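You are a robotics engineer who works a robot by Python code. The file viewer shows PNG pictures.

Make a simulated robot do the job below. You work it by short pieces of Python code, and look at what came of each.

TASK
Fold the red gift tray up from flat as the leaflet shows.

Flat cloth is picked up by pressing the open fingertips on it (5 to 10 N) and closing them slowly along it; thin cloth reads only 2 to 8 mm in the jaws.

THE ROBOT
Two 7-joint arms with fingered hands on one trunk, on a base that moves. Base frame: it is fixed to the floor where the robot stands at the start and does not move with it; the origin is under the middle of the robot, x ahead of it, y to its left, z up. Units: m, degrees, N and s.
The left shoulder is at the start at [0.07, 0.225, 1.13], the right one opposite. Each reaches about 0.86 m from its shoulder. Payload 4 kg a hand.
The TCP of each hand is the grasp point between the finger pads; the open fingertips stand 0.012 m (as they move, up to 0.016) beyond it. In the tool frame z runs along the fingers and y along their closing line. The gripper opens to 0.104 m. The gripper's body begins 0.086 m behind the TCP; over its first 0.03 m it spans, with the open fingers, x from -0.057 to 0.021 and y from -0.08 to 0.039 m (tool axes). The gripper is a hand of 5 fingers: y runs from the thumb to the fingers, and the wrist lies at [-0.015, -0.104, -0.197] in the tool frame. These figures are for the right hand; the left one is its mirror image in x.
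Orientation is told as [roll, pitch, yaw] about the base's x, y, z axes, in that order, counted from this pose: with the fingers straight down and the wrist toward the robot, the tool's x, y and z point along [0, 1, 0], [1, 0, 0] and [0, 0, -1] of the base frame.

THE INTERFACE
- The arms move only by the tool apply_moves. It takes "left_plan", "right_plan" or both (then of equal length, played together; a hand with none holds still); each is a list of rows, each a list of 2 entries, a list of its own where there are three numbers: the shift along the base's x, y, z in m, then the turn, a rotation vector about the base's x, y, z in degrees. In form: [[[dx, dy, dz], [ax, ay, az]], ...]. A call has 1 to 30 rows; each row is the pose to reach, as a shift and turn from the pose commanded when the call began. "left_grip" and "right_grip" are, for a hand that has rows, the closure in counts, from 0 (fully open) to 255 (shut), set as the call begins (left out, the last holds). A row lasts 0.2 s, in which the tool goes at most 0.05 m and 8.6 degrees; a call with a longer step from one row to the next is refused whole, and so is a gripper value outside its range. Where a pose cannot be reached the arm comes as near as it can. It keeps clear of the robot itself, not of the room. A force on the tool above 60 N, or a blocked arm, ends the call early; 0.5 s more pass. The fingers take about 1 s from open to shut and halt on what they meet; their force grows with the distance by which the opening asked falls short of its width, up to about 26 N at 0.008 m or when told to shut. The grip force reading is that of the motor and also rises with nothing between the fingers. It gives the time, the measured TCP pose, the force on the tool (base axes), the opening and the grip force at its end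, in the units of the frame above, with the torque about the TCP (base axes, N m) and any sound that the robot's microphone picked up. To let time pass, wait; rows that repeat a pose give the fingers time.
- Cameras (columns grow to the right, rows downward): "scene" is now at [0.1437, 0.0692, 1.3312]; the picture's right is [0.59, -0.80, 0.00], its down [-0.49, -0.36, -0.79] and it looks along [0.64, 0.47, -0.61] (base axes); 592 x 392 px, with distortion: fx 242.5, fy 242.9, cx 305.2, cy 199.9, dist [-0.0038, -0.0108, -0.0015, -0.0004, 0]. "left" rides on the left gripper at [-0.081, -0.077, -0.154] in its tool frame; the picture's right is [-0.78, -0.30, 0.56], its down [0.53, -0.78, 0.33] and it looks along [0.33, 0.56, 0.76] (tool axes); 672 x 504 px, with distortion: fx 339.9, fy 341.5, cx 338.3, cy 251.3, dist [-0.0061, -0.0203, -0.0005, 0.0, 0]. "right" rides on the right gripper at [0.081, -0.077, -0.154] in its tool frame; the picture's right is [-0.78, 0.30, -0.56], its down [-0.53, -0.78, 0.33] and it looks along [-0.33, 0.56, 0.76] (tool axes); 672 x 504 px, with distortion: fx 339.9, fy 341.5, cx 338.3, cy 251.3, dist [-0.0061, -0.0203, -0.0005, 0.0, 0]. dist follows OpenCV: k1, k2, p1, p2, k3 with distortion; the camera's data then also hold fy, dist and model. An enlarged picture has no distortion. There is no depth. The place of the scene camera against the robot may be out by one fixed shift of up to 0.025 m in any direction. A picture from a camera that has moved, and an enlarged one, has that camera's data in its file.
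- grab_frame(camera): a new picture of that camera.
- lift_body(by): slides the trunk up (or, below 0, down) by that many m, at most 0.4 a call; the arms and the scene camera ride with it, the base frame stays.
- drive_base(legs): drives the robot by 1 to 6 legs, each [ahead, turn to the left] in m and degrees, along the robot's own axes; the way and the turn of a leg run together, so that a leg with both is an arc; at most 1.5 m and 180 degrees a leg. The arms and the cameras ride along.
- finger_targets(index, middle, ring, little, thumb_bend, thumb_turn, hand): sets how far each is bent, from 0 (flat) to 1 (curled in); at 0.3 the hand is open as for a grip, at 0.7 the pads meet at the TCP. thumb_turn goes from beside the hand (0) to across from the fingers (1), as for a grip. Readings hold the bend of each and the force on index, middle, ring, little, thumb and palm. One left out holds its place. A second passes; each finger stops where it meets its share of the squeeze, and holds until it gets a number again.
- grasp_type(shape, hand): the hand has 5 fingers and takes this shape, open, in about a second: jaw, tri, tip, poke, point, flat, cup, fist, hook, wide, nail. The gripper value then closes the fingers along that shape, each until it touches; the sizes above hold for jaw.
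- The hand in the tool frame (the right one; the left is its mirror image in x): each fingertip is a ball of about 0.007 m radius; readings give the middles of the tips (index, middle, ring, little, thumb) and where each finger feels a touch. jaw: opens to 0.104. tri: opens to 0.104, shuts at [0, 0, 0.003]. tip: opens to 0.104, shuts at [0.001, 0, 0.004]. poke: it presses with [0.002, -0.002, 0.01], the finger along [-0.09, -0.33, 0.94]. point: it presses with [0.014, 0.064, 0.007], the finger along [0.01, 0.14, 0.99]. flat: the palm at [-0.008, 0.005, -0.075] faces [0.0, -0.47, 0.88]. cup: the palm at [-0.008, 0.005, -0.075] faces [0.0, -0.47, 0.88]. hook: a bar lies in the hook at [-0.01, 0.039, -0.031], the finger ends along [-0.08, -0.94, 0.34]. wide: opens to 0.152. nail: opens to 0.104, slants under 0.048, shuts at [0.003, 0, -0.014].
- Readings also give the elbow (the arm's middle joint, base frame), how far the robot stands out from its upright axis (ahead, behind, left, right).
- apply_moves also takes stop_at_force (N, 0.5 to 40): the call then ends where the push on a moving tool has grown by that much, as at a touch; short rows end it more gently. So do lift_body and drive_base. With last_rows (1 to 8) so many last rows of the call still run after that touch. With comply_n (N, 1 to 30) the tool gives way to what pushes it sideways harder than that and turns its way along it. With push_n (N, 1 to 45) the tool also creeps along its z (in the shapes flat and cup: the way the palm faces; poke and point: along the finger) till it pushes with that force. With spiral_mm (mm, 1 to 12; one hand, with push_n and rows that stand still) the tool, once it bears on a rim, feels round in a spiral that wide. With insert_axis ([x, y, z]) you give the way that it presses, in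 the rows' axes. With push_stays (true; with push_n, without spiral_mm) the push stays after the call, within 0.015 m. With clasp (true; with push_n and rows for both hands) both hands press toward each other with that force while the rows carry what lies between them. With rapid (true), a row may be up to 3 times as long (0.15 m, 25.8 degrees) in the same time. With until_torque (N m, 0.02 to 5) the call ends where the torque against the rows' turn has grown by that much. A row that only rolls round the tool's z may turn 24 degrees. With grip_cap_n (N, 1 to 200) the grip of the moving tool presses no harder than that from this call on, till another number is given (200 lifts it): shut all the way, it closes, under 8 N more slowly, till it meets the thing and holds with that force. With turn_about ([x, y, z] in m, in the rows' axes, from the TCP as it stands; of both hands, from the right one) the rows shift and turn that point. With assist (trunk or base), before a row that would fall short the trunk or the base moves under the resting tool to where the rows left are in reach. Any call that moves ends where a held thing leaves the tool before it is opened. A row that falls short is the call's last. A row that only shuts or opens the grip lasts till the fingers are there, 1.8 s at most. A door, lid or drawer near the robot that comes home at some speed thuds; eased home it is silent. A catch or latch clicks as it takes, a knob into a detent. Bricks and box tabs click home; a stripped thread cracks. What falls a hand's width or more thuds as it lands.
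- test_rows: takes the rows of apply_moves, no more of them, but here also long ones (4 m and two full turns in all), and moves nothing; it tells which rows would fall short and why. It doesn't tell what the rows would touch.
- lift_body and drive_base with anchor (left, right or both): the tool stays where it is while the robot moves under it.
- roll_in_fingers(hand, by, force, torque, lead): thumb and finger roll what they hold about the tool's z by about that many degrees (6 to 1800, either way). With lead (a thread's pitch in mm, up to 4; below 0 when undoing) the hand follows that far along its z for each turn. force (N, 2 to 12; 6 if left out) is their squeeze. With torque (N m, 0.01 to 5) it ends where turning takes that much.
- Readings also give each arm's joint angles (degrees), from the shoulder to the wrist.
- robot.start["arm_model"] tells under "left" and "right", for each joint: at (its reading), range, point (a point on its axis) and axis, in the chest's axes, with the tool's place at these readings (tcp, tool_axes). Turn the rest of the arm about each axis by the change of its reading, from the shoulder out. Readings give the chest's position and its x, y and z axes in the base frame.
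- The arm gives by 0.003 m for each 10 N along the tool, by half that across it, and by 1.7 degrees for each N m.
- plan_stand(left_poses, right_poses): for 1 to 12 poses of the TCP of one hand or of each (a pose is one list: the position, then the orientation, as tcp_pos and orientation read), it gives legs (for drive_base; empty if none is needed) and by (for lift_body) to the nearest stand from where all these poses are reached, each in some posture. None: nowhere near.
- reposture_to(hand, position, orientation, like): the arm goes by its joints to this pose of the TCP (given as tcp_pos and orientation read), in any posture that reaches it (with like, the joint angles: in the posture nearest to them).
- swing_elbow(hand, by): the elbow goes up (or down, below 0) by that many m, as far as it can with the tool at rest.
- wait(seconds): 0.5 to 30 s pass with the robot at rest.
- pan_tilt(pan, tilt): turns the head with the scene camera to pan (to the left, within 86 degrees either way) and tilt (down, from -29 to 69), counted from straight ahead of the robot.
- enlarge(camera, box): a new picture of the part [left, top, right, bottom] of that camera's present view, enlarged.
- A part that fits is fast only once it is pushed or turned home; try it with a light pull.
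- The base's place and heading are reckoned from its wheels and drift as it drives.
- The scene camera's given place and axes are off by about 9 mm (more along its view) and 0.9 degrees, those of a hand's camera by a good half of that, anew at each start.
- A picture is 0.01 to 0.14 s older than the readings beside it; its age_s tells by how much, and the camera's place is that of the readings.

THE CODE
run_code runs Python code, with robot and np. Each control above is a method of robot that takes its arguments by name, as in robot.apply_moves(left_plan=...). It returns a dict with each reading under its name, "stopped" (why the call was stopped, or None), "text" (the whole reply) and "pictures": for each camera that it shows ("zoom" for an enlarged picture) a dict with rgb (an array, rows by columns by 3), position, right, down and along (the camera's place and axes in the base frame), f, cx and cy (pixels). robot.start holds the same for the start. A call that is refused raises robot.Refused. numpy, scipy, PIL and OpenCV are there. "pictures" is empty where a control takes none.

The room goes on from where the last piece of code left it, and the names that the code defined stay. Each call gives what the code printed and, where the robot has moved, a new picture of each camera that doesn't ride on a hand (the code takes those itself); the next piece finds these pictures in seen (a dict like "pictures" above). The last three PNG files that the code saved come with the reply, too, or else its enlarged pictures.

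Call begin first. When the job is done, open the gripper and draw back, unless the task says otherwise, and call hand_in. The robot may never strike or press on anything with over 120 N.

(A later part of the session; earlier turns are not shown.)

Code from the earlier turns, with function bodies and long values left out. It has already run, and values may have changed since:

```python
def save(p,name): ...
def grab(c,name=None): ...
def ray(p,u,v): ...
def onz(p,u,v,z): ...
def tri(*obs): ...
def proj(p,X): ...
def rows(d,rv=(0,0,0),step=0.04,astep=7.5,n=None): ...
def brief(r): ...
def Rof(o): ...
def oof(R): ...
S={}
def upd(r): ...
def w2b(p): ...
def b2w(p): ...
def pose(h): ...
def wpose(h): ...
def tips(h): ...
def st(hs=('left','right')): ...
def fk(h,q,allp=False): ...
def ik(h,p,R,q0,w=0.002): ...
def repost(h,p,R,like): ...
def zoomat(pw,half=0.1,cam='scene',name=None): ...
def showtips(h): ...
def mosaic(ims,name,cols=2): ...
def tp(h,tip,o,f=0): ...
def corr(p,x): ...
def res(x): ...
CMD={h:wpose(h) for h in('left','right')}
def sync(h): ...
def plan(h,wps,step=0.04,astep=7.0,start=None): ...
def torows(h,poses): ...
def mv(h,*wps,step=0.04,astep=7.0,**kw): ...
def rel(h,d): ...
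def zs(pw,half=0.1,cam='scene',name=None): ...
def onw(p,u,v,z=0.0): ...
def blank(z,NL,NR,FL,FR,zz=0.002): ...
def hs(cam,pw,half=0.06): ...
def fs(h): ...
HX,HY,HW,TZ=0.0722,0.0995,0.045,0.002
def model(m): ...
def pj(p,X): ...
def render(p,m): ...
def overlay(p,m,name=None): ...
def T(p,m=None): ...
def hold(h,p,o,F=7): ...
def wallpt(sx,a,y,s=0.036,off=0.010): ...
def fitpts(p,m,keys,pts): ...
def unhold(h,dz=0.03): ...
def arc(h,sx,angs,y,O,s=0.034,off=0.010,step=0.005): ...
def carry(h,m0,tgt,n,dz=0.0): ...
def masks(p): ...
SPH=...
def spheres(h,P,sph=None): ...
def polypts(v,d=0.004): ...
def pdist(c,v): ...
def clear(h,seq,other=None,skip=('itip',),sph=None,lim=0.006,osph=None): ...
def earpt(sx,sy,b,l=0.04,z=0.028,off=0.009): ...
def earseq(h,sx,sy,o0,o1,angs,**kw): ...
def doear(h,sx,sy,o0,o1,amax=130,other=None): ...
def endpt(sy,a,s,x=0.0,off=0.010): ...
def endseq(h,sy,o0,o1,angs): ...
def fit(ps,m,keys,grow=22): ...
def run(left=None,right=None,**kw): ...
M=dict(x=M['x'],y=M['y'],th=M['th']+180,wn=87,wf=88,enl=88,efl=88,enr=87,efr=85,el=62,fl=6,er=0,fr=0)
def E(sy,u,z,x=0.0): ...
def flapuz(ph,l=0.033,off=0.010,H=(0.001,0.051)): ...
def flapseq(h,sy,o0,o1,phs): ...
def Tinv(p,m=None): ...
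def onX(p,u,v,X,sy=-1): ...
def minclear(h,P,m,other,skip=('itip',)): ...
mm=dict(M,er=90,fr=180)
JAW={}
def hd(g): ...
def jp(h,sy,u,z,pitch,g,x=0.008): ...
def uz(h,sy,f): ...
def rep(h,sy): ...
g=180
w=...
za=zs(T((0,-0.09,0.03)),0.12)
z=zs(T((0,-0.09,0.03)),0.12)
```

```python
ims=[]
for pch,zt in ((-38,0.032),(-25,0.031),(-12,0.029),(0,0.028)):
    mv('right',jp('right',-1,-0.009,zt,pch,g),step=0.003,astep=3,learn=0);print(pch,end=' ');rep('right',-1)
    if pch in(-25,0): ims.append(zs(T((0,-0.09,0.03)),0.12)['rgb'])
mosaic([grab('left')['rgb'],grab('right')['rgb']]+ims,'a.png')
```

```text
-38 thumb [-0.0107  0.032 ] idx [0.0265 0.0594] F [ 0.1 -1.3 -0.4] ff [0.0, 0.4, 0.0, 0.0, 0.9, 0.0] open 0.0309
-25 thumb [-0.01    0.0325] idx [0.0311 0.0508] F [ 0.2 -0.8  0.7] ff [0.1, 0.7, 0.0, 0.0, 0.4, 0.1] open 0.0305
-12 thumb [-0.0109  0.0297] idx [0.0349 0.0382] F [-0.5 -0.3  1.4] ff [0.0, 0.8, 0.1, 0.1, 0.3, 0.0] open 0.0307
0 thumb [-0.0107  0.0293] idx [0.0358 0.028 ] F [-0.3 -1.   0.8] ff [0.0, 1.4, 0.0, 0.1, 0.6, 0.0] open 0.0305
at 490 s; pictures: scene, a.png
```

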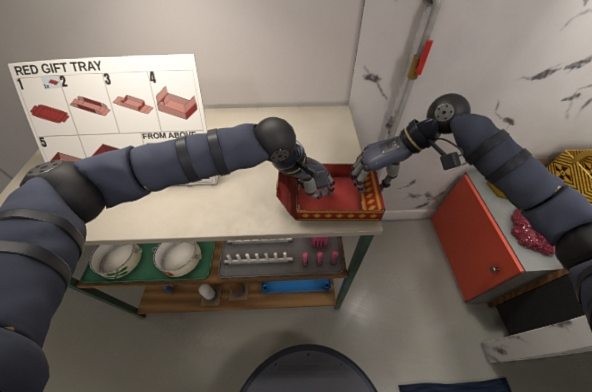

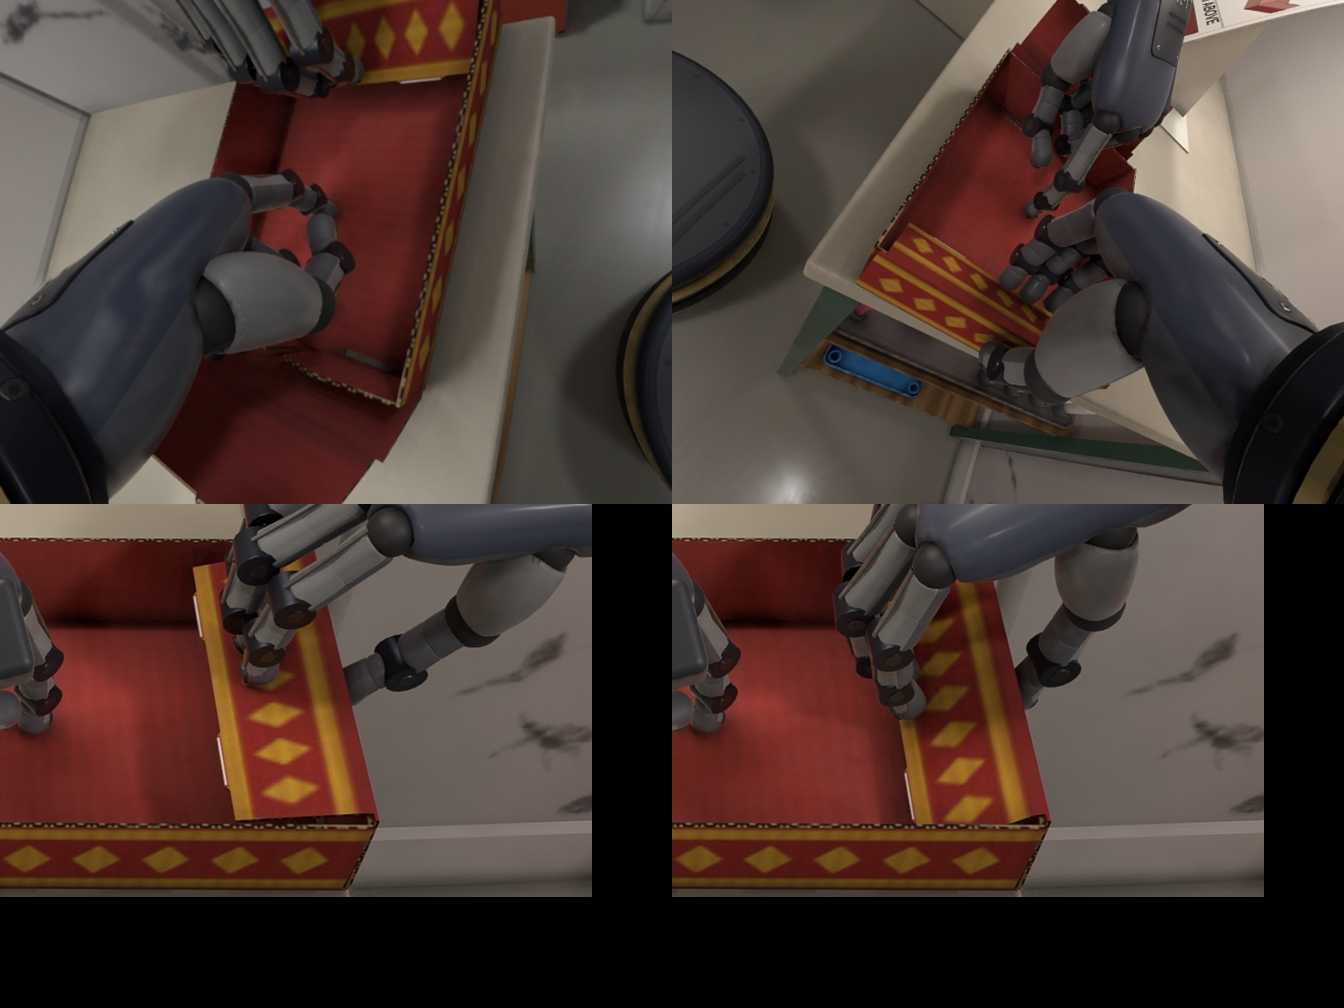

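```python
def closeto(h,sy,steps,ut=-0.009):
    for g_,zt,pch in steps:
        r=run(**{h:[jp(h,sy,ut,zt,pch,g_)]*3,h+'_grip':g_},learn=0);print(g_,end=' ');rep(h,sy)
closeto('right',-1,[(191,0.026,1),(202,0.024,2),(213,0.022,3)])
za=zs(T((0,-0.09,0.03)),0.12);la=grab('left')
closeto('right',-1,[(223,0.021,3),(233,0.020,3)])
z=zs(T((0,-0.09,0.03)),0.12)
mosaic([la['rgb'],grab('left')['rgb'],za['rgb'],z['rgb']],'a.png')
```

```text
191 thumb [-0.009  0.027] idx [0.0267 0.0268] F [ 0.3 -3.8  2.9] ff [1.4, 0.6, 0.1, 0.1, 6.9, 0.0] open 0.0242
202 thumb [-0.0073  0.0247] idx [0.0227 0.0227] F [-1.  -3.5  4.1] ff [1.3, 0.1, 0.4, 0.0, 5.1, 0.0] open 0.0219
213 thumb [-0.0076  0.0242] idx [0.0178 0.0217] F [-0.  -3.   4.3] ff [2.7, 0.7, 1.2, 0.1, 6.8, 0.0] open 0.018
223 thumb [-0.008   0.0241] idx [0.0174 0.0216] F [-0.   0.3  3.1] ff [4.7, 1.4, 2.3, 0.0, 8.2, 0.0] open 0.0189
233 thumb [-0.0084  0.024 ] idx [0.0167 0.0217] F [1.  1.5 4.2] ff [5.3, 2.0, 2.8, 0.1, 7.9, 0.0] open 0.0189
at 495 s; pictures: scene, a.png
```

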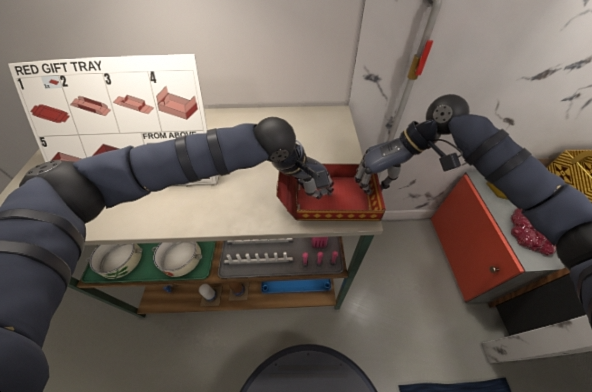

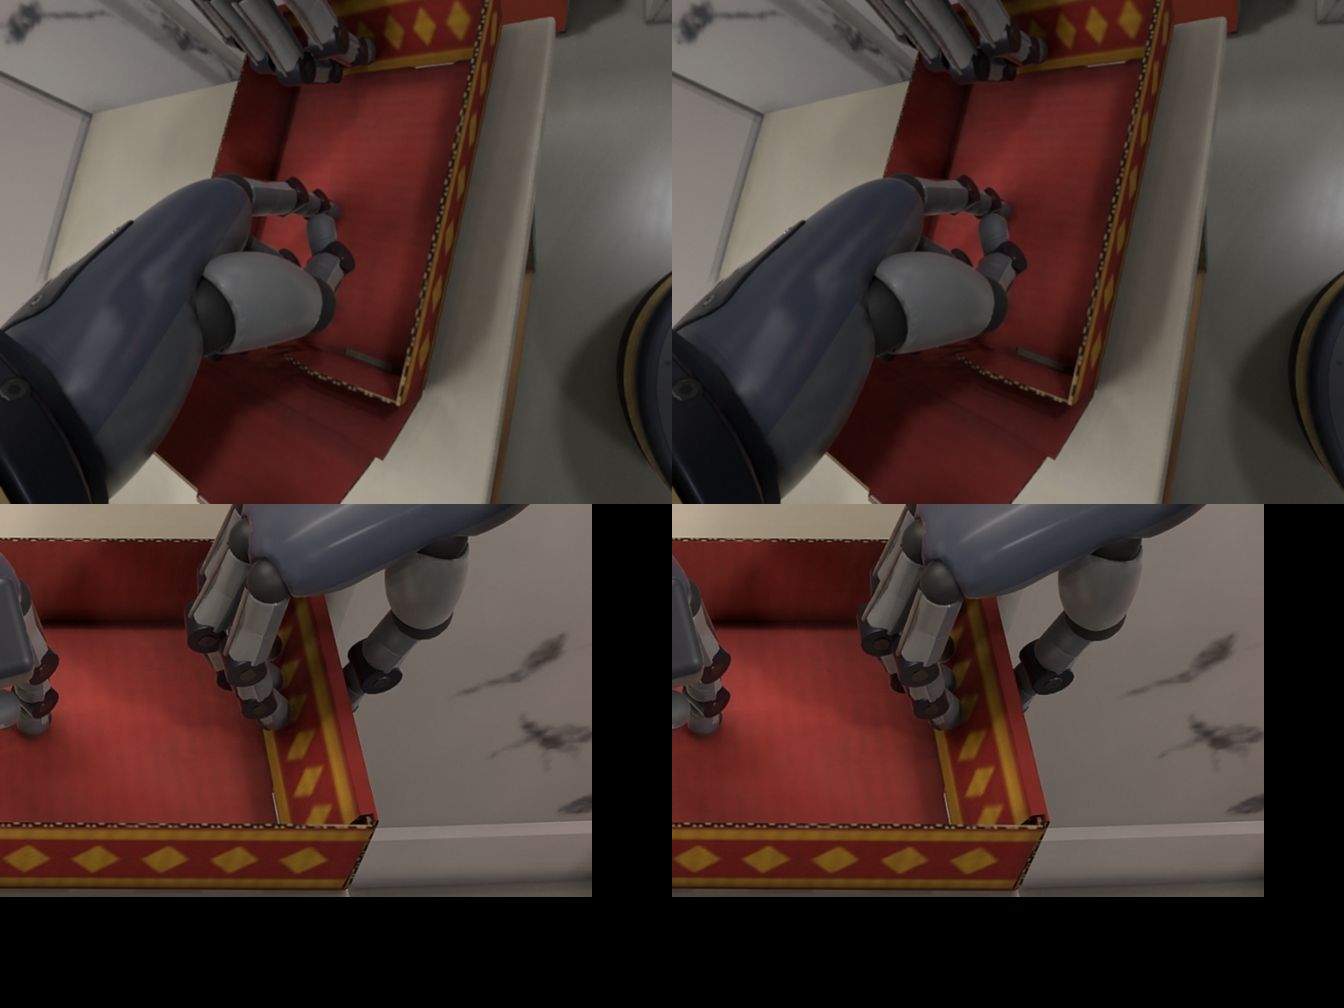

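```python
a=zs(E(-1,0.01,0.01,-0.04),0.04,'left');b=zs(E(-1,0.005,0.035,-0.06),0.035);c_=zs(E(-1,0.0,0.03,-0.05),0.06,'right')
mosaic([a['rgb'],c_['rgb'],b['rgb']],'a.png');print(S['right_gripper_force'])
```

```text
12.2
at 495 s; pictures: a.png
```

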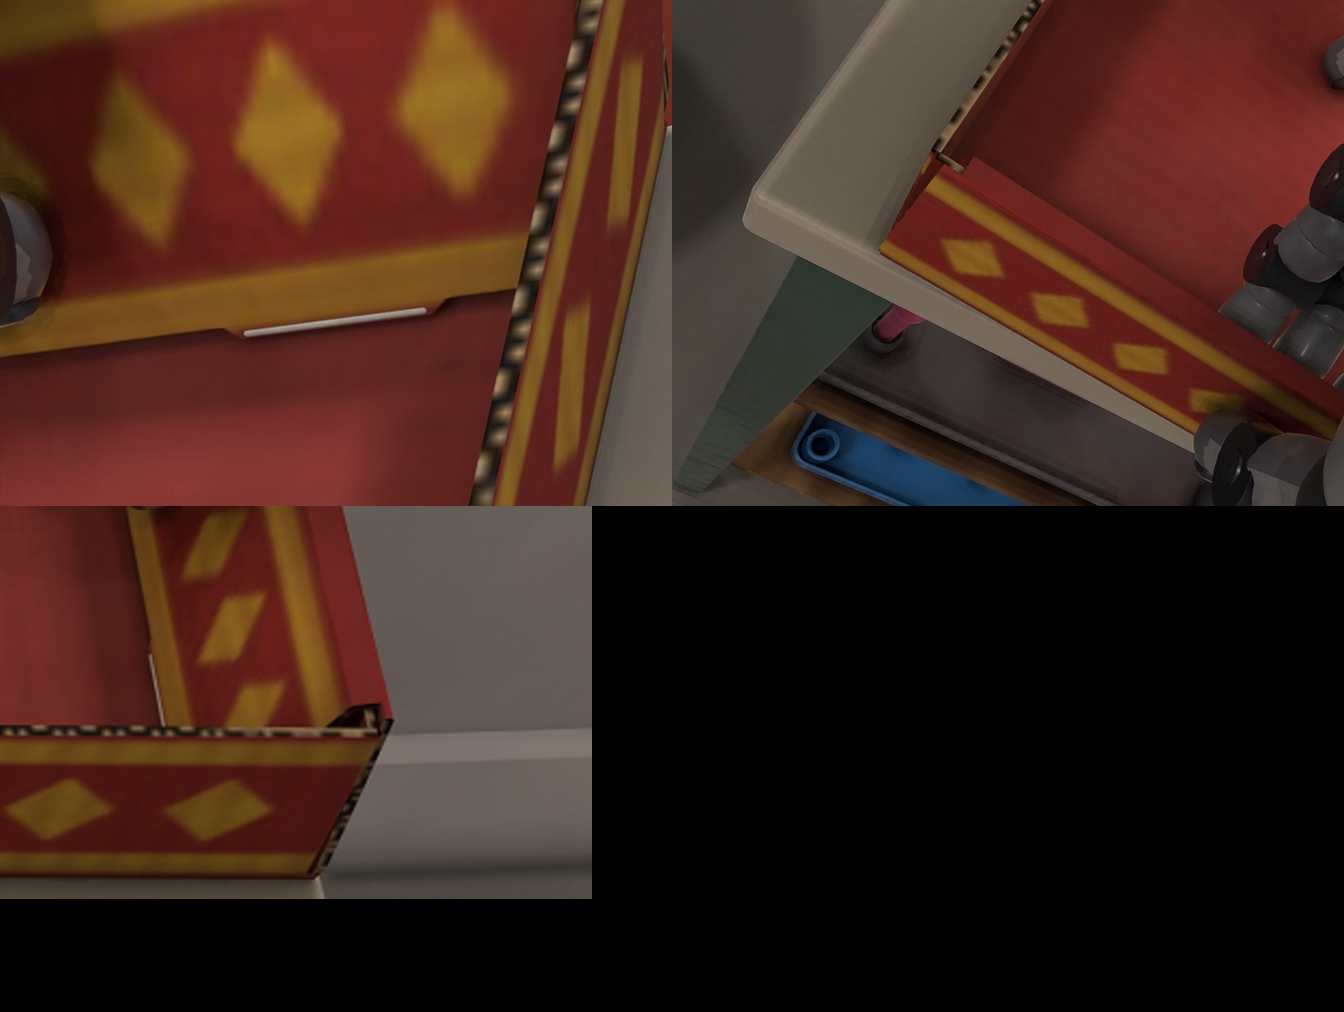

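```python
r=run(right=[jp('right',-1,-0.009,0.0235,3,233)]*3,learn=0);rep('right',-1)
r=run(right=[jp('right',-1,-0.009,0.0235,3,235)]*6,right_grip=255,grip_cap_n=19,learn=0);rep('right',-1);print(S['right_gripper_force']);print(r['text'][-400:])
a=zs(E(-1,0.01,0.01,-0.04),0.04,'left');b=zs(E(-1,0.005,0.035,-0.06),0.035)
mosaic([a['rgb'],b['rgb']],'a.png')
```

```text
thumb [-0.0099  0.0239] idx [0.0152 0.0217] F [1.4 2.5 0.7] ff [4.0, 1.7, 2.4, 0.0, 6.7, 0.1] open 0.0179
thumb [-0.0089  0.0244] idx [0.0159 0.0217] F [ 1.6  2.7 -0.3] ff [8.8, 4.7, 1.9, 0.1, 13.8, 0.0] open 0.0126
18.8
 -53.6]
right_elbow: [0.3629, 0.0388, 0.9773]
right joints allow a turn about the tool's z of: [130.0, -130.0]
trunk travel left (down, up): [-0.612, 0.328]
robot x, y, heading: [-0.0187, 0.3789, 13.5]
stands out: [0.605, 0.27, 0.42, 0.502]
chest position: [-0.0227, 0.3796, 1.1172]
chest axes: [[0.9724, 0.2331, 0.001], [-0.2331, 0.9725, -0.0004], [-0.0011, 0.0001, 1.0]]
head pan, tilt: [0.1, 52.0]
at 497 s; pictures: scene, a.png
```

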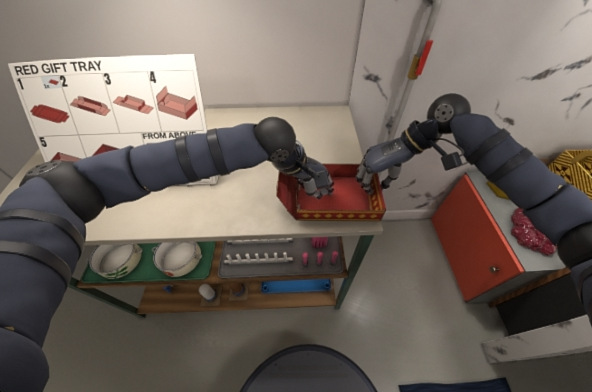

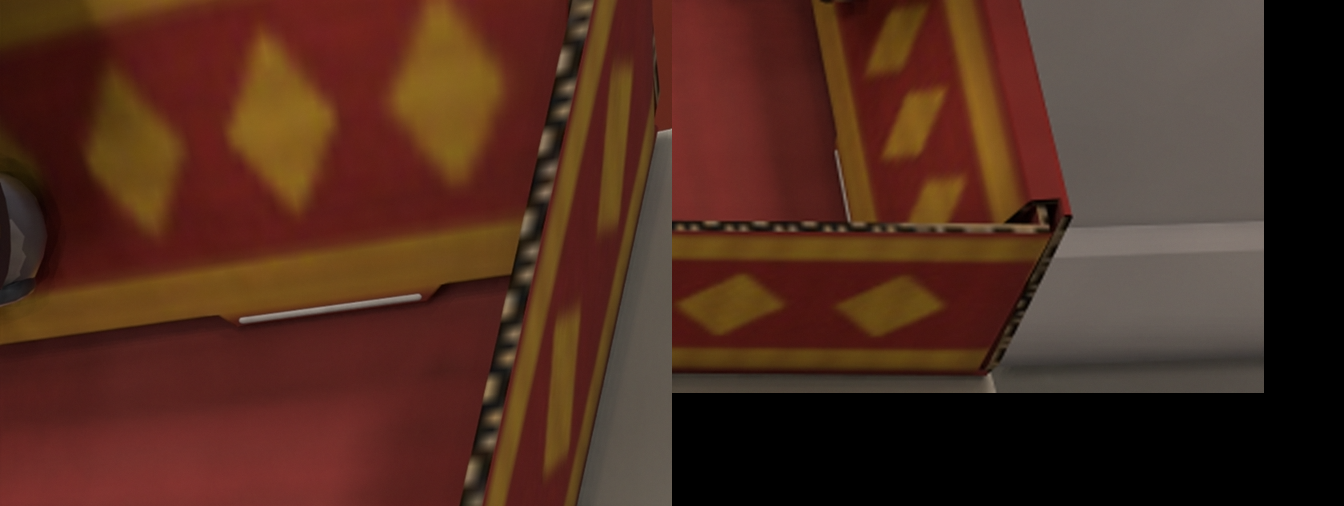

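```python
r=run(right=[jp('right',-1,-0.009,0.0235,3,235)]*8,right_grip=255,grip_cap_n=200,learn=0);rep('right',-1);print(S['right_gripper_force'])
a=zs(E(-1,0.01,0.01,-0.04),0.04,'left');b=zs(E(-1,0.005,0.035,-0.06),0.035)
mosaic([a['rgb'],b['rgb']],'a.png')
```

```text
thumb [-0.0077  0.0244] idx [0.0081 0.0234] F [-0.8 -4.1  0.3] ff [10.1, 5.4, 1.3, 0.1, 20.0, 0.0] open 0.0074
26.3
at 499 s; pictures: scene, a.png
```

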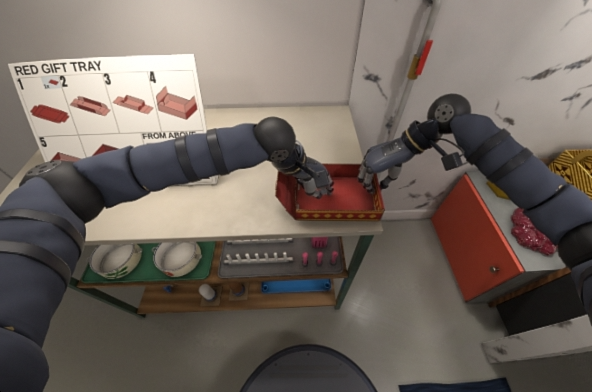

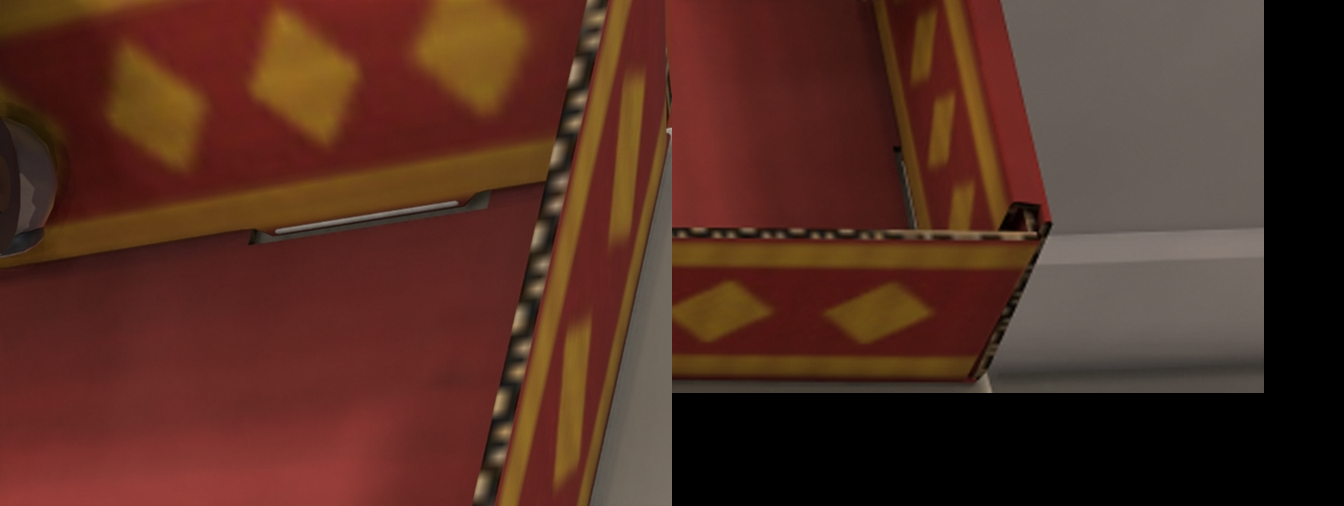

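```python
print([k for k in r if not k.startswith(('left_','right_'))]);print([l for l in r['text'].split('\n') if 'click' in l or 'sound' in l or 'heard' in l])
run(right=[rel('right',(0,-0.001,0))]*5,right_grip=170,learn=0);rep('right',-1)
mv('right',rel('right',(0,0,0.08)),step=0.015,learn=0.5)
mv('right',(np.array([-0.22,-0.28,0.14]),Rof([0,0,65])),learn=0.5)
upd(robot.wait(seconds=1))
a=zs(E(-1,0.01,0.02,0),0.085,'left');b=zs(E(-1,0.01,0.025,0),0.11);c_=zs(E(-1,0.0,0.03,0),0.1,'right')
mosaic([a['rgb'],c_['rgb'],b['rgb']],'a.png')
```

```text
['stopped', 'text', 'clock', "right joints allow a turn about the tool's z of", 'trunk travel left (down, up)', 'robot x, y, heading', 'stands out', 'chest position', 'chest axes', 'head pan, tilt', 'pictures']
[]
thumb [-0.024   0.0244] idx [0.0253 0.0217] F [ 0.5 -0.3  0. ] ff [0.0, 0.0, 0.0, 0.0, 0.1, 0.1] open 0.0359
at 505 s; pictures: scene, a.png
```

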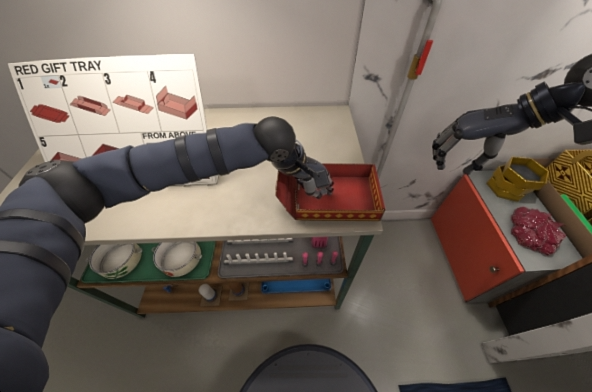

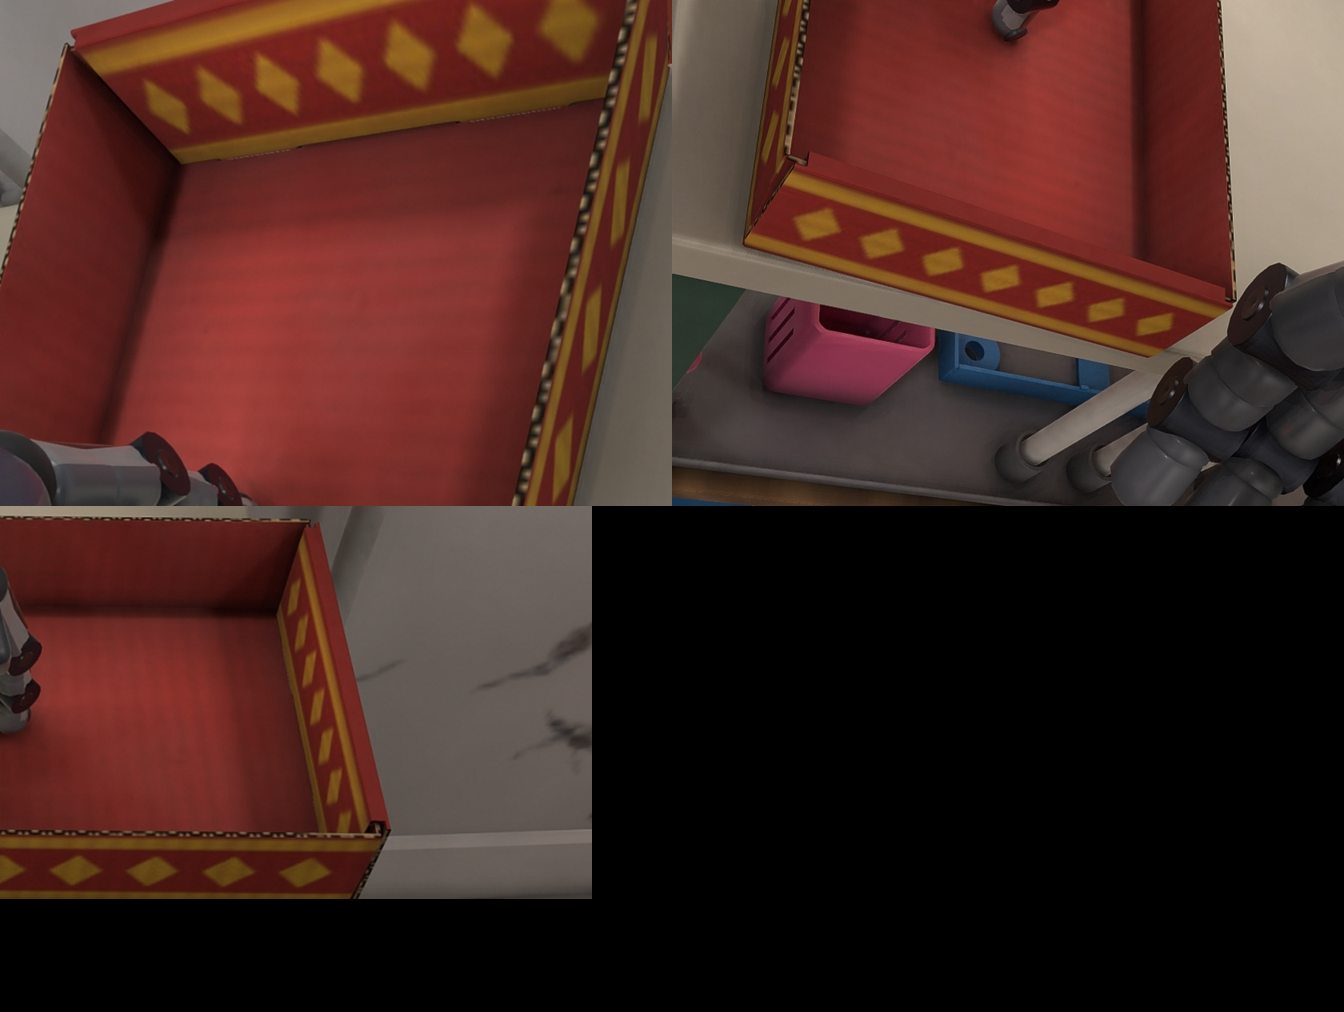

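```python
M.update(er=90,fr=180,enr=90,efr=90)
unhold('left',0.11)
mv('left',tp('left',T((0,0.17,0.15)),[0,-10,-60]),learn=0.5)
upd(robot.grasp_type(shape='point',hand='right'));upd(robot.wait(seconds=1))
z=zs((-0.18,-0.04,0.02),0.2);M=fit(z,M,['x','y','th','el']);overlay(z,M,'a.png')
OH=[0,12,50];HP=np.array((0.005,-0.02,0))
HR=tp('right',T(HP+[0,0,0.009]),OH);clear('right',[(HR,M)],lim=0.012)
pre=[(tp('left',endpt(1,a,0.08,off=0.012),[0,-30,-65]),dict(M,el=max(a,62))) for a in range(52,90,5)]
sq=flapseq('left',1,[0,-30,-65],[0,-8,-75],list(range(0,121,6)))+[(tp('left',E(1,*flapuz(ph)),[0,np.interp(ph,[120,150],[-8,14]),-75]),dict(M,el=90,fl=ph-7)) for ph in range(123,139,3)]
clear('left',pre+sq,HR)
run(left=plan('left',[s[0] for s in (pre+sq)[::4]],0.2,25),test=True)
```

```text
{'x': -0.1804, 'y': -0.0546, 'th': -3.2, 'el': 60.0} 668
right close: {('lPIP', 'sr'): (0.0094, 0), ('rDIP', 'sr'): (0.0116, 0), ('lPIP', 'fr'): (0.0094, 0), ('rDIP', 'fr'): (0.0116, 0)}
left close: {('ttip', 'sl'): (0.0004, 34), ('ttip', 'fl'): (0.0004, 34), ('ttip', 'el'): (0.0036, 34), ('iDIP', 'fl'): (0.0057, 34)}
every row is in reach
left fingertips at the last pose, as now bent (base frame): [[0.496, 0.504, 0.836], [0.481, 0.575, 0.894], [0.493, 0.584, 0.9], [0.503, 0.591, 0.904], [0.477, 0.528, 0.864]]
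at 511 s; pictures: scene, a.png
```

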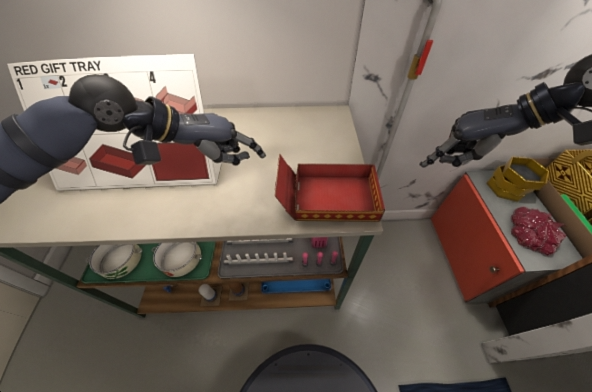

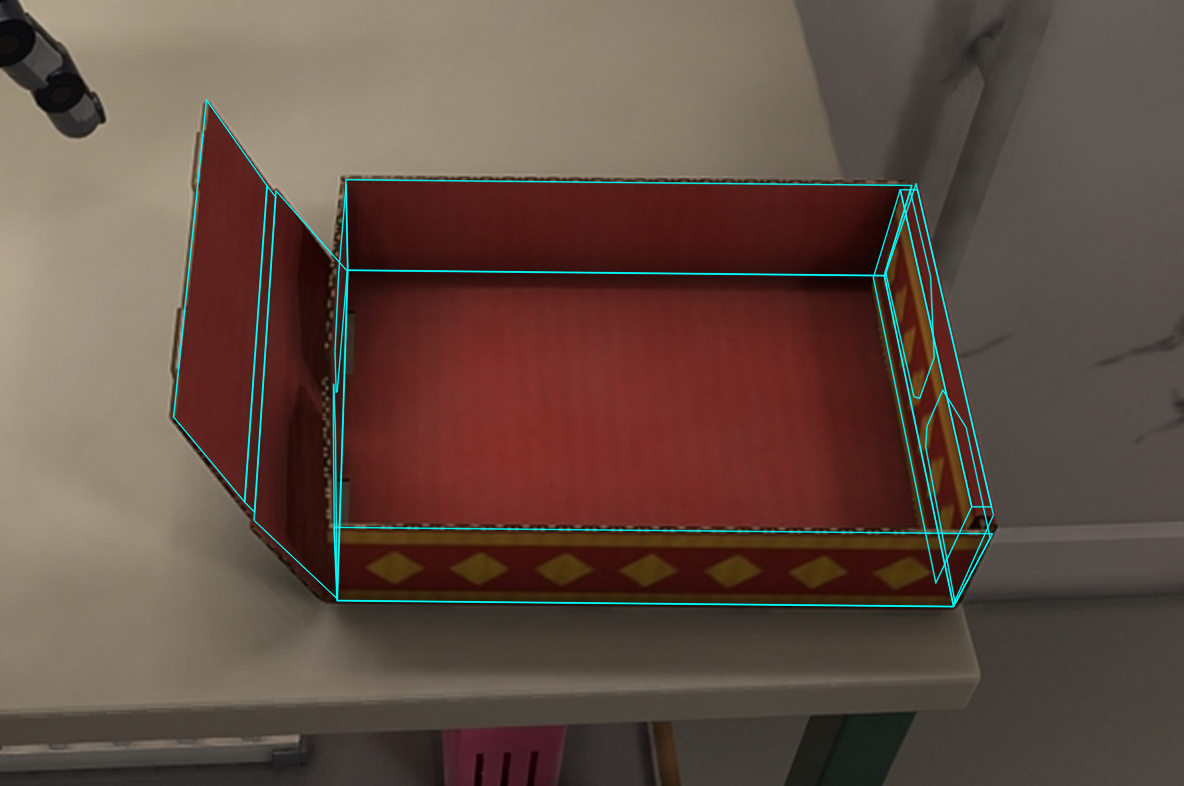

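```python
M['y']=-0.0538
pre=[(tp('left',endpt(1,a,0.08,off=0.012),[0,-30,-65]),dict(M,el=max(a,62))) for a in range(52,90,5)]
sq=flapseq('left',1,[0,-30,-65],[0,-8,-75],list(range(0,121,6)))+[(tp('left',E(1,*flapuz(ph)),[0,np.interp(ph,[120,150],[-8,14]),-75]),dict(M,el=90,fl=ph-7)) for ph in range(123,139,3)]
mv('right',tp('right',T(HP+[0,0,0.11]),OH),learn=0.5)
hold('right',T(HP),OH,12)
P0=pre[0][0]
mv('left',(P0[0]+[0,0.025,0.03],P0[1]),learn=0.5);mv('left',P0,step=0.01,learn=0.5);st()
mv('left',*[s[0] for s in pre[1:]+sq[:6]],step=0.005,learn=0);print(fs('left'),S['left_finger forces'])
za=zs(T((0,0.09,0.03)),0.12);ra=grab('right')
mv('left',*[s[0] for s in sq[6:19]],step=0.005,learn=0);print(fs('left'),S['left_finger forces'])
z=zs(T((0,0.09,0.03)),0.12)
mosaic([ra['rgb'],grab('right')['rgb'],za['rgb'],z['rgb']],'a.png')
```

```text
stopped: None clock 519.8 sound []
left tcp [-0.182   0.1614  0.0275] ori [  0.  -29.7 -64.8] F [0.7 0.2 0. ] ff [0.0, 0.1, 0.0, 0.0, 0.0, 0.0] J [41.3, 60.0, -58.7, 104.6, 115.0, -27.6, -55.7]
   tips idx [-0.1711  0.1063  0.0581] mid [-0.1872  0.1975  0.0733] th [-0.1925  0.1409  0.0666] bend [0.29, 1.0, 1.0, 1.0, 0.98, 0.87]
right tcp [-0.2022 -0.1233  0.0181] ori [ 0.   9.8 50.1] F [ 1.7  1.4 11.7] ff [11.9, 0.0, 0.1, 0.0, 0.1, 0.0] J [53.8, 42.1, -57.8, 104.7, 66.1, -74.4, -0.2]
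   tips idx [-0.1723 -0.065   0.0081] mid [-0.1938 -0.1276  0.0755] th [-0.1936 -0.0847  0.0397] bend [0.27, 1.0, 1.0, 1.0, 0.98, 0.87]
[0.  2.3 0.7] [1.5, 0.0, 0.0, 0.1, 0.0, 0.0]
[-0.2 -0.2  2. ] [1.1, 0.0, 0.0, 0.0, 0.1, 0.1]
at 528 s; pictures: scene, a.png
```

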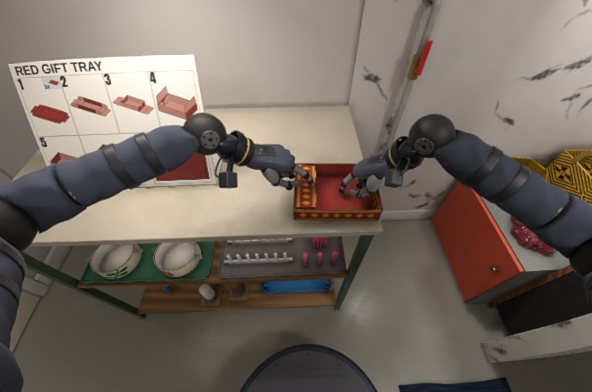

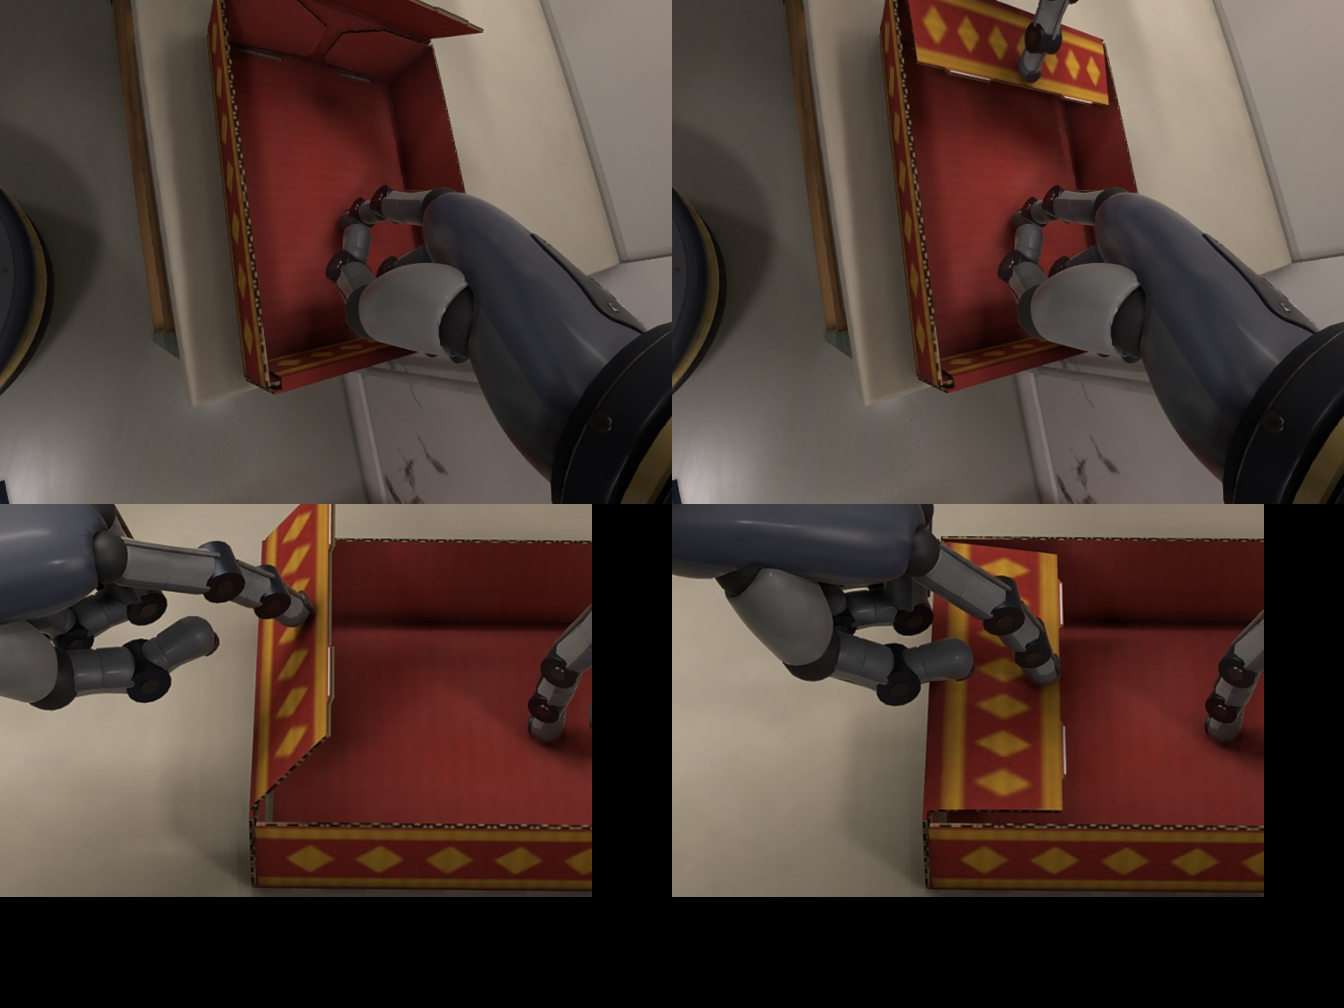

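```python
mv('left',*[tp('left',E(1,*flapuz(ph,l=0.031)),[0,np.interp(ph,[110,140],[-8,10]),-75]) for ph in range(111,142,3)],step=0.003,astep=3,learn=0);print(fs('left'),S['left_finger forces'])
za=zs(T((0,0.09,0.03)),0.12);ra=grab('right')
mv('left',*[tp('left',E(1,*flapuz(ph,l=0.031)),[0,5,-75]) for ph in range(134,76,-8)],step=0.005,astep=4,learn=0)
mv('left',rel('left',(0,0,0.035)),step=0.008,learn=0);mv('left',rel('left',(-0.03,0.06,0.04)),learn=0.5)
upd(robot.grasp_type(shape='jaw',hand='left'))
run(left=[CMD['left']]*4,left_grip=180,grip_cap_n=200);showtips('left')
z=zs(T((0,0.09,0.03)),0.12)
g=180;XT=-0.006
w=[jp('left',1,-0.055,0.085,-45,g,XT),jp('left',1,-0.043,0.050,-45,g,XT),jp('left',1,-0.033,0.036,-45,g,XT),jp('left',1,-0.0125,0.033,-42,g,XT),jp('left',1,-0.0115,0.027,0,g,XT)]
run(left=plan('left',w,0.2,25),test=True)
for P in w:
    q=ik('left',*P,S['left_joint angles']);print(q,'wrist',fk('left',q[0],True)[2][5])
mosaic([ra['rgb'],grab('right')['rgb'],za['rgb'],z['rgb']],'a.png')
```

```text
[ 0.6 -1.6  1.9] [2.1, 0.0, 0.0, 0.0, 0.0, 0.1]
[0.58, 0.58, 0.58, 0.58, 0.6, 1.0] 0.0277 [[-0.0057, 0.0218, 0.0031], [0.0115, 0.0218, 0.0036], [0.0272, 0.0227, -0.0002], [0.0434, 0.0249, -0.012], [-0.0008, -0.0222, 0.0033]]
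every row is in reach
left fingertips at the last pose, as now bent (base frame): [[0.486, 0.502, 0.826], [0.502, 0.506, 0.826], [0.518, 0.508, 0.83], [0.534, 0.51, 0.842], [0.482, 0.546, 0.827]]
(array([ 35.,  27., -23.,  84., 113., -76., -69.]), 0.0, 0.0, array([-0.4358,  0.3942,  0.0868])) wrist [-0.1515  0.2964  0.1649]
(array([ 33.,  25., -24.,  81., 112., -75., -73.]), 0.0, 0.0, array([-0.442 ,  0.3832,  0.0758])) wrist [-0.1522  0.2856  0.1305]
(array([ 33.,  24., -25.,  80., 111., -75., -75.]), 0.0, 0.0, array([-0.4433,  0.376 ,  0.0713])) wrist [-0.1514  0.2762  0.1223]
(array([ 35.,  24., -30.,  81., 109., -71., -73.]), 0.0, 0.0, array([-0.4352,  0.3749,  0.077 ])) wrist [-0.1526  0.2508  0.1277]
(array([ 66.,  28., -71.,  87.,  92., -67., -40.]), 0.0, 0.0, array([-0.3466,  0.386 ,  0.2026])) wrist [-0.1615  0.1343  0.226 ]
at 538 s; pictures: scene, a.png
```

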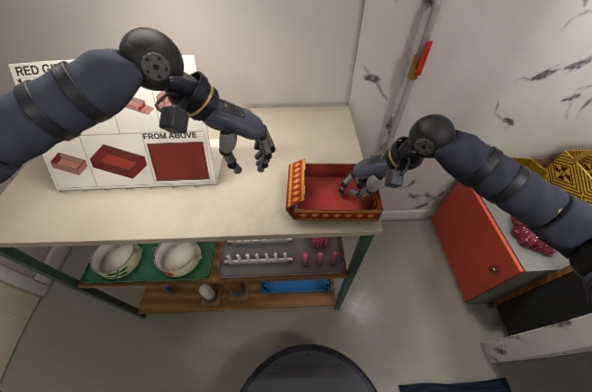

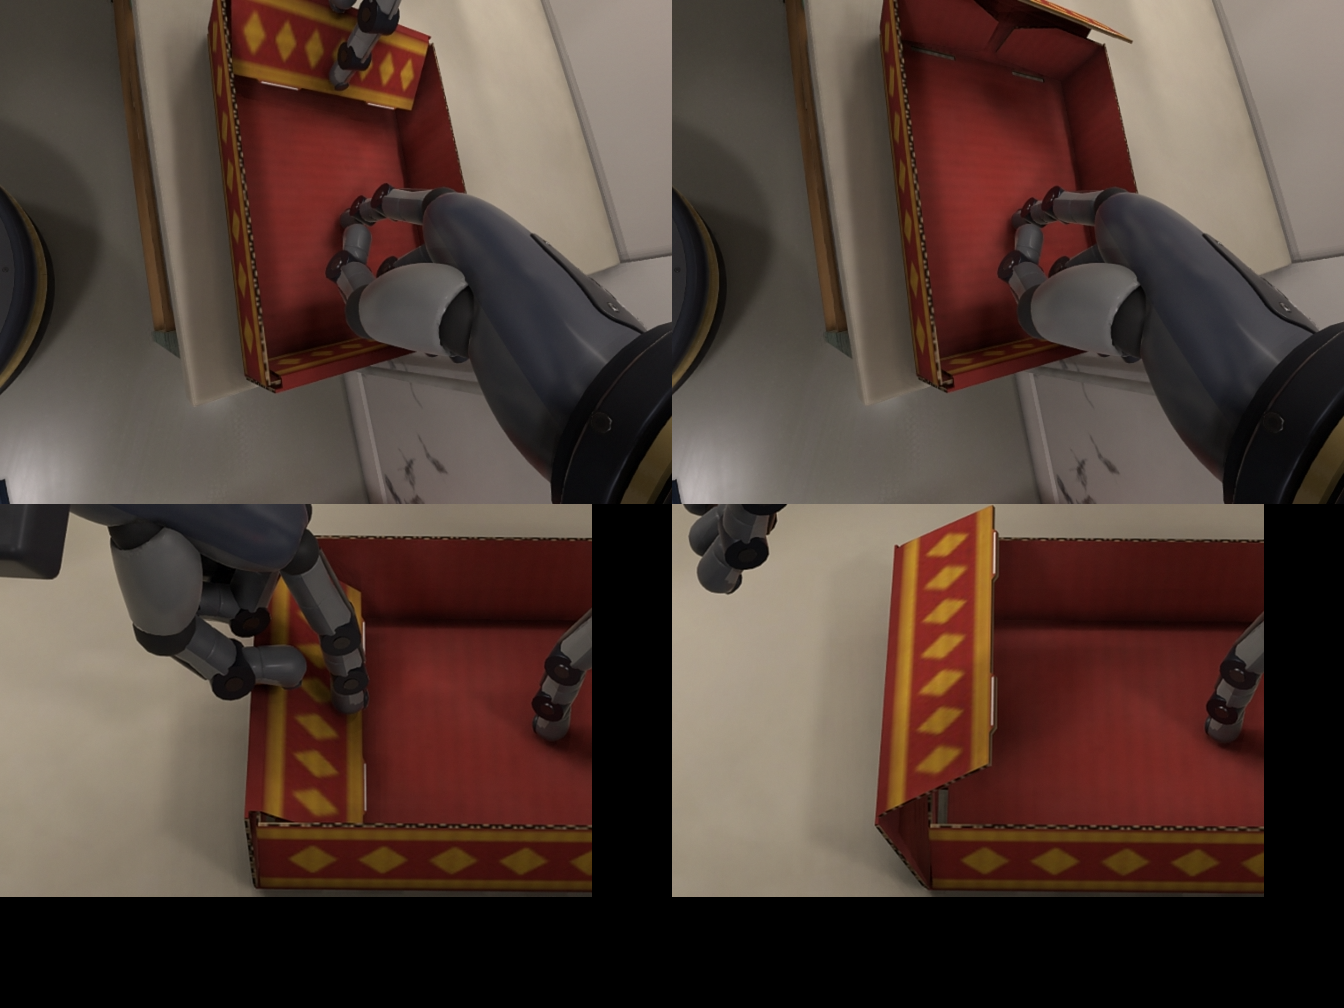

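```python
print('free near',onX(z,318,262,-0.0665,1),'crease near',onX(z,204,320,-0.072,1),'bottom',onX(z,258,384,-0.0735,1))
mv('left',(w[0][0]+[-0.01,0,0.03],w[0][1]),learn=0.5)
mv('left',w[0],learn=0.5);mv('left',w[1],step=0.008,learn=0.5);rep('left',1)
mv('left',w[2],step=0.004,learn=0);rep('left',1)
mv('left',w[3],step=0.003,learn=0);rep('left',1)
za=zs(T((0,0.09,0.03)),0.12);ra=grab('right')
for pch,zt in ((-36,0.032),(-25,0.031)):
    mv('left',jp('left',1,-0.0115,zt,pch,g,XT),step=0.003,astep=3,learn=0);print(pch,end=' ');rep('left',1)
z=zs(T((0,0.09,0.03)),0.12)
mosaic([ra['rgb'],grab('right')['rgb'],za['rgb'],z['rgb']],'a.png')
```

```text
free near [0.0175 0.0758] crease near [-0.024   0.0474] bottom [-0.0053  0.0068]
thumb [-0.0444  0.0484] idx [-0.0128  0.0806] F [-0.4 -0.8 -1.5] ff [0.0, 0.0, 0.1, 0.0, 0.1, 0.1] open 0.0276
thumb [-0.033   0.0348] idx [-0.0014  0.067 ] F [ 0.3 -0.6 -0.2] ff [0.0, 0.3, 0.0, 0.0, 0.0, 0.1] open 0.0276
thumb [-0.0137  0.0319] idx [0.0195 0.0624] F [-0.2 -0.   0.8] ff [0.0, 0.2, 0.1, 0.1, 0.7, 0.0] open 0.0292
-36 thumb [-0.0137  0.0327] idx [0.0237 0.0594] F [-0.1  1.3  0.5] ff [0.2, 0.4, 0.0, 0.1, 1.7, 0.0] open 0.0315
-25 thumb [-0.0139  0.0325] idx [0.0273 0.0507] F [0.3 2.3 0.8] ff [0.0, 0.5, 0.1, 0.0, 2.1, 0.0] open 0.0312
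at 549 s; pictures: scene, a.png
```

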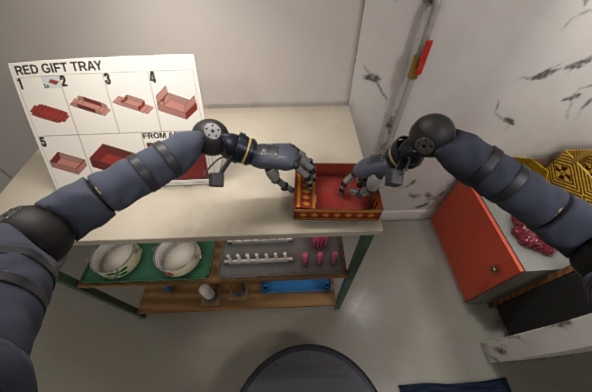

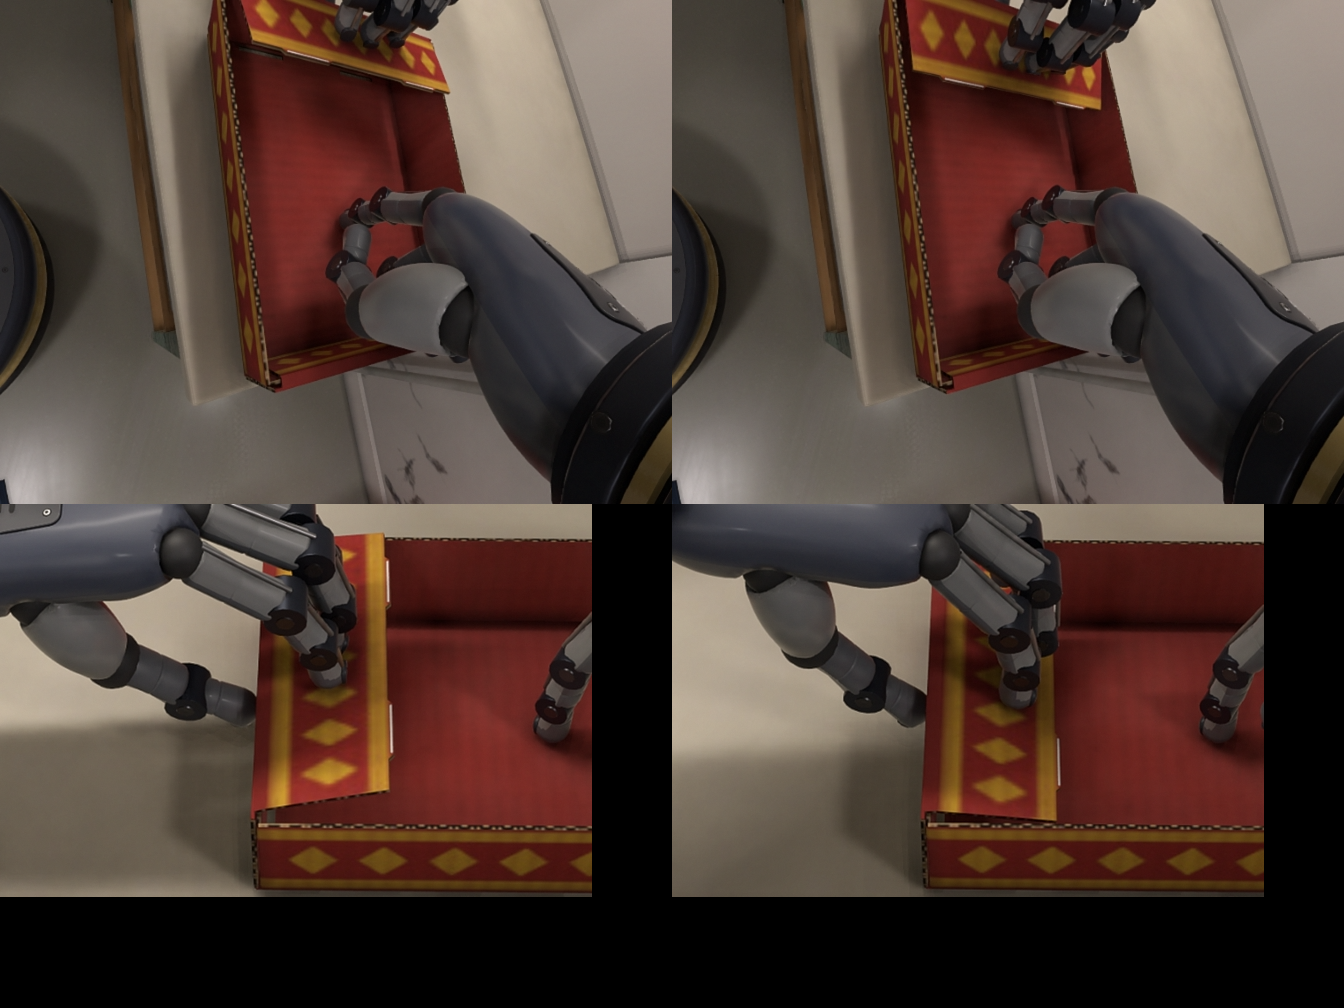

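```python
for pch,zt in ((-12,0.029),(0,0.028)):
    mv('left',jp('left',1,-0.0125,zt,pch,g,XT),step=0.003,astep=3,learn=0);print(pch,end=' ');rep('left',1)
LOG=[]
for g_,zt,pch in [(191,0.025,2),(202,0.0225,4),(213,0.021,5)]:
    r=run(left=[jp('left',1,-0.0145,zt,pch,g_,XT)]*3,left_grip=g_,learn=0);print(g_,end=' ');rep('left',1);LOG.append(r['text'])
z=zs(T((0,0.09,0.03)),0.12);a=zs(E(1,0.01,0.01,-0.04),0.04,'right')
mosaic([grab('right')['rgb'],a['rgb'],z['rgb']],'a.png')
```

```text
-12 thumb [-0.0127  0.0314] idx [0.0315 0.0397] F [-0.6  0.8  1.3] ff [0.0, 0.6, 0.0, 0.0, 2.1, 0.0] open 0.0289
0 thumb [-0.0128  0.0292] idx [0.0338 0.0288] F [-0.3  2.5  2.7] ff [0.2, 1.0, 0.1, 0.1, 2.5, 0.1] open 0.0307
191 thumb [-0.0139  0.0281] idx [0.0219 0.0254] F [-0.9  3.   3.2] ff [1.4, 0.1, 0.0, 0.1, 4.2, 0.0] open 0.0251
202 thumb [-0.0128  0.0241] idx [0.0156 0.0213] F [-0.8  3.6  3.1] ff [1.2, 0.1, 0.4, 0.1, 4.9, 0.0] open 0.0202
213 thumb [-0.0112  0.0244] idx [0.0157 0.0206] F [0.5 0.3 3.6] ff [4.6, 0.8, 1.5, 0.0, 7.5, 0.1] open 0.0167
at 555 s; pictures: scene, a.png
```

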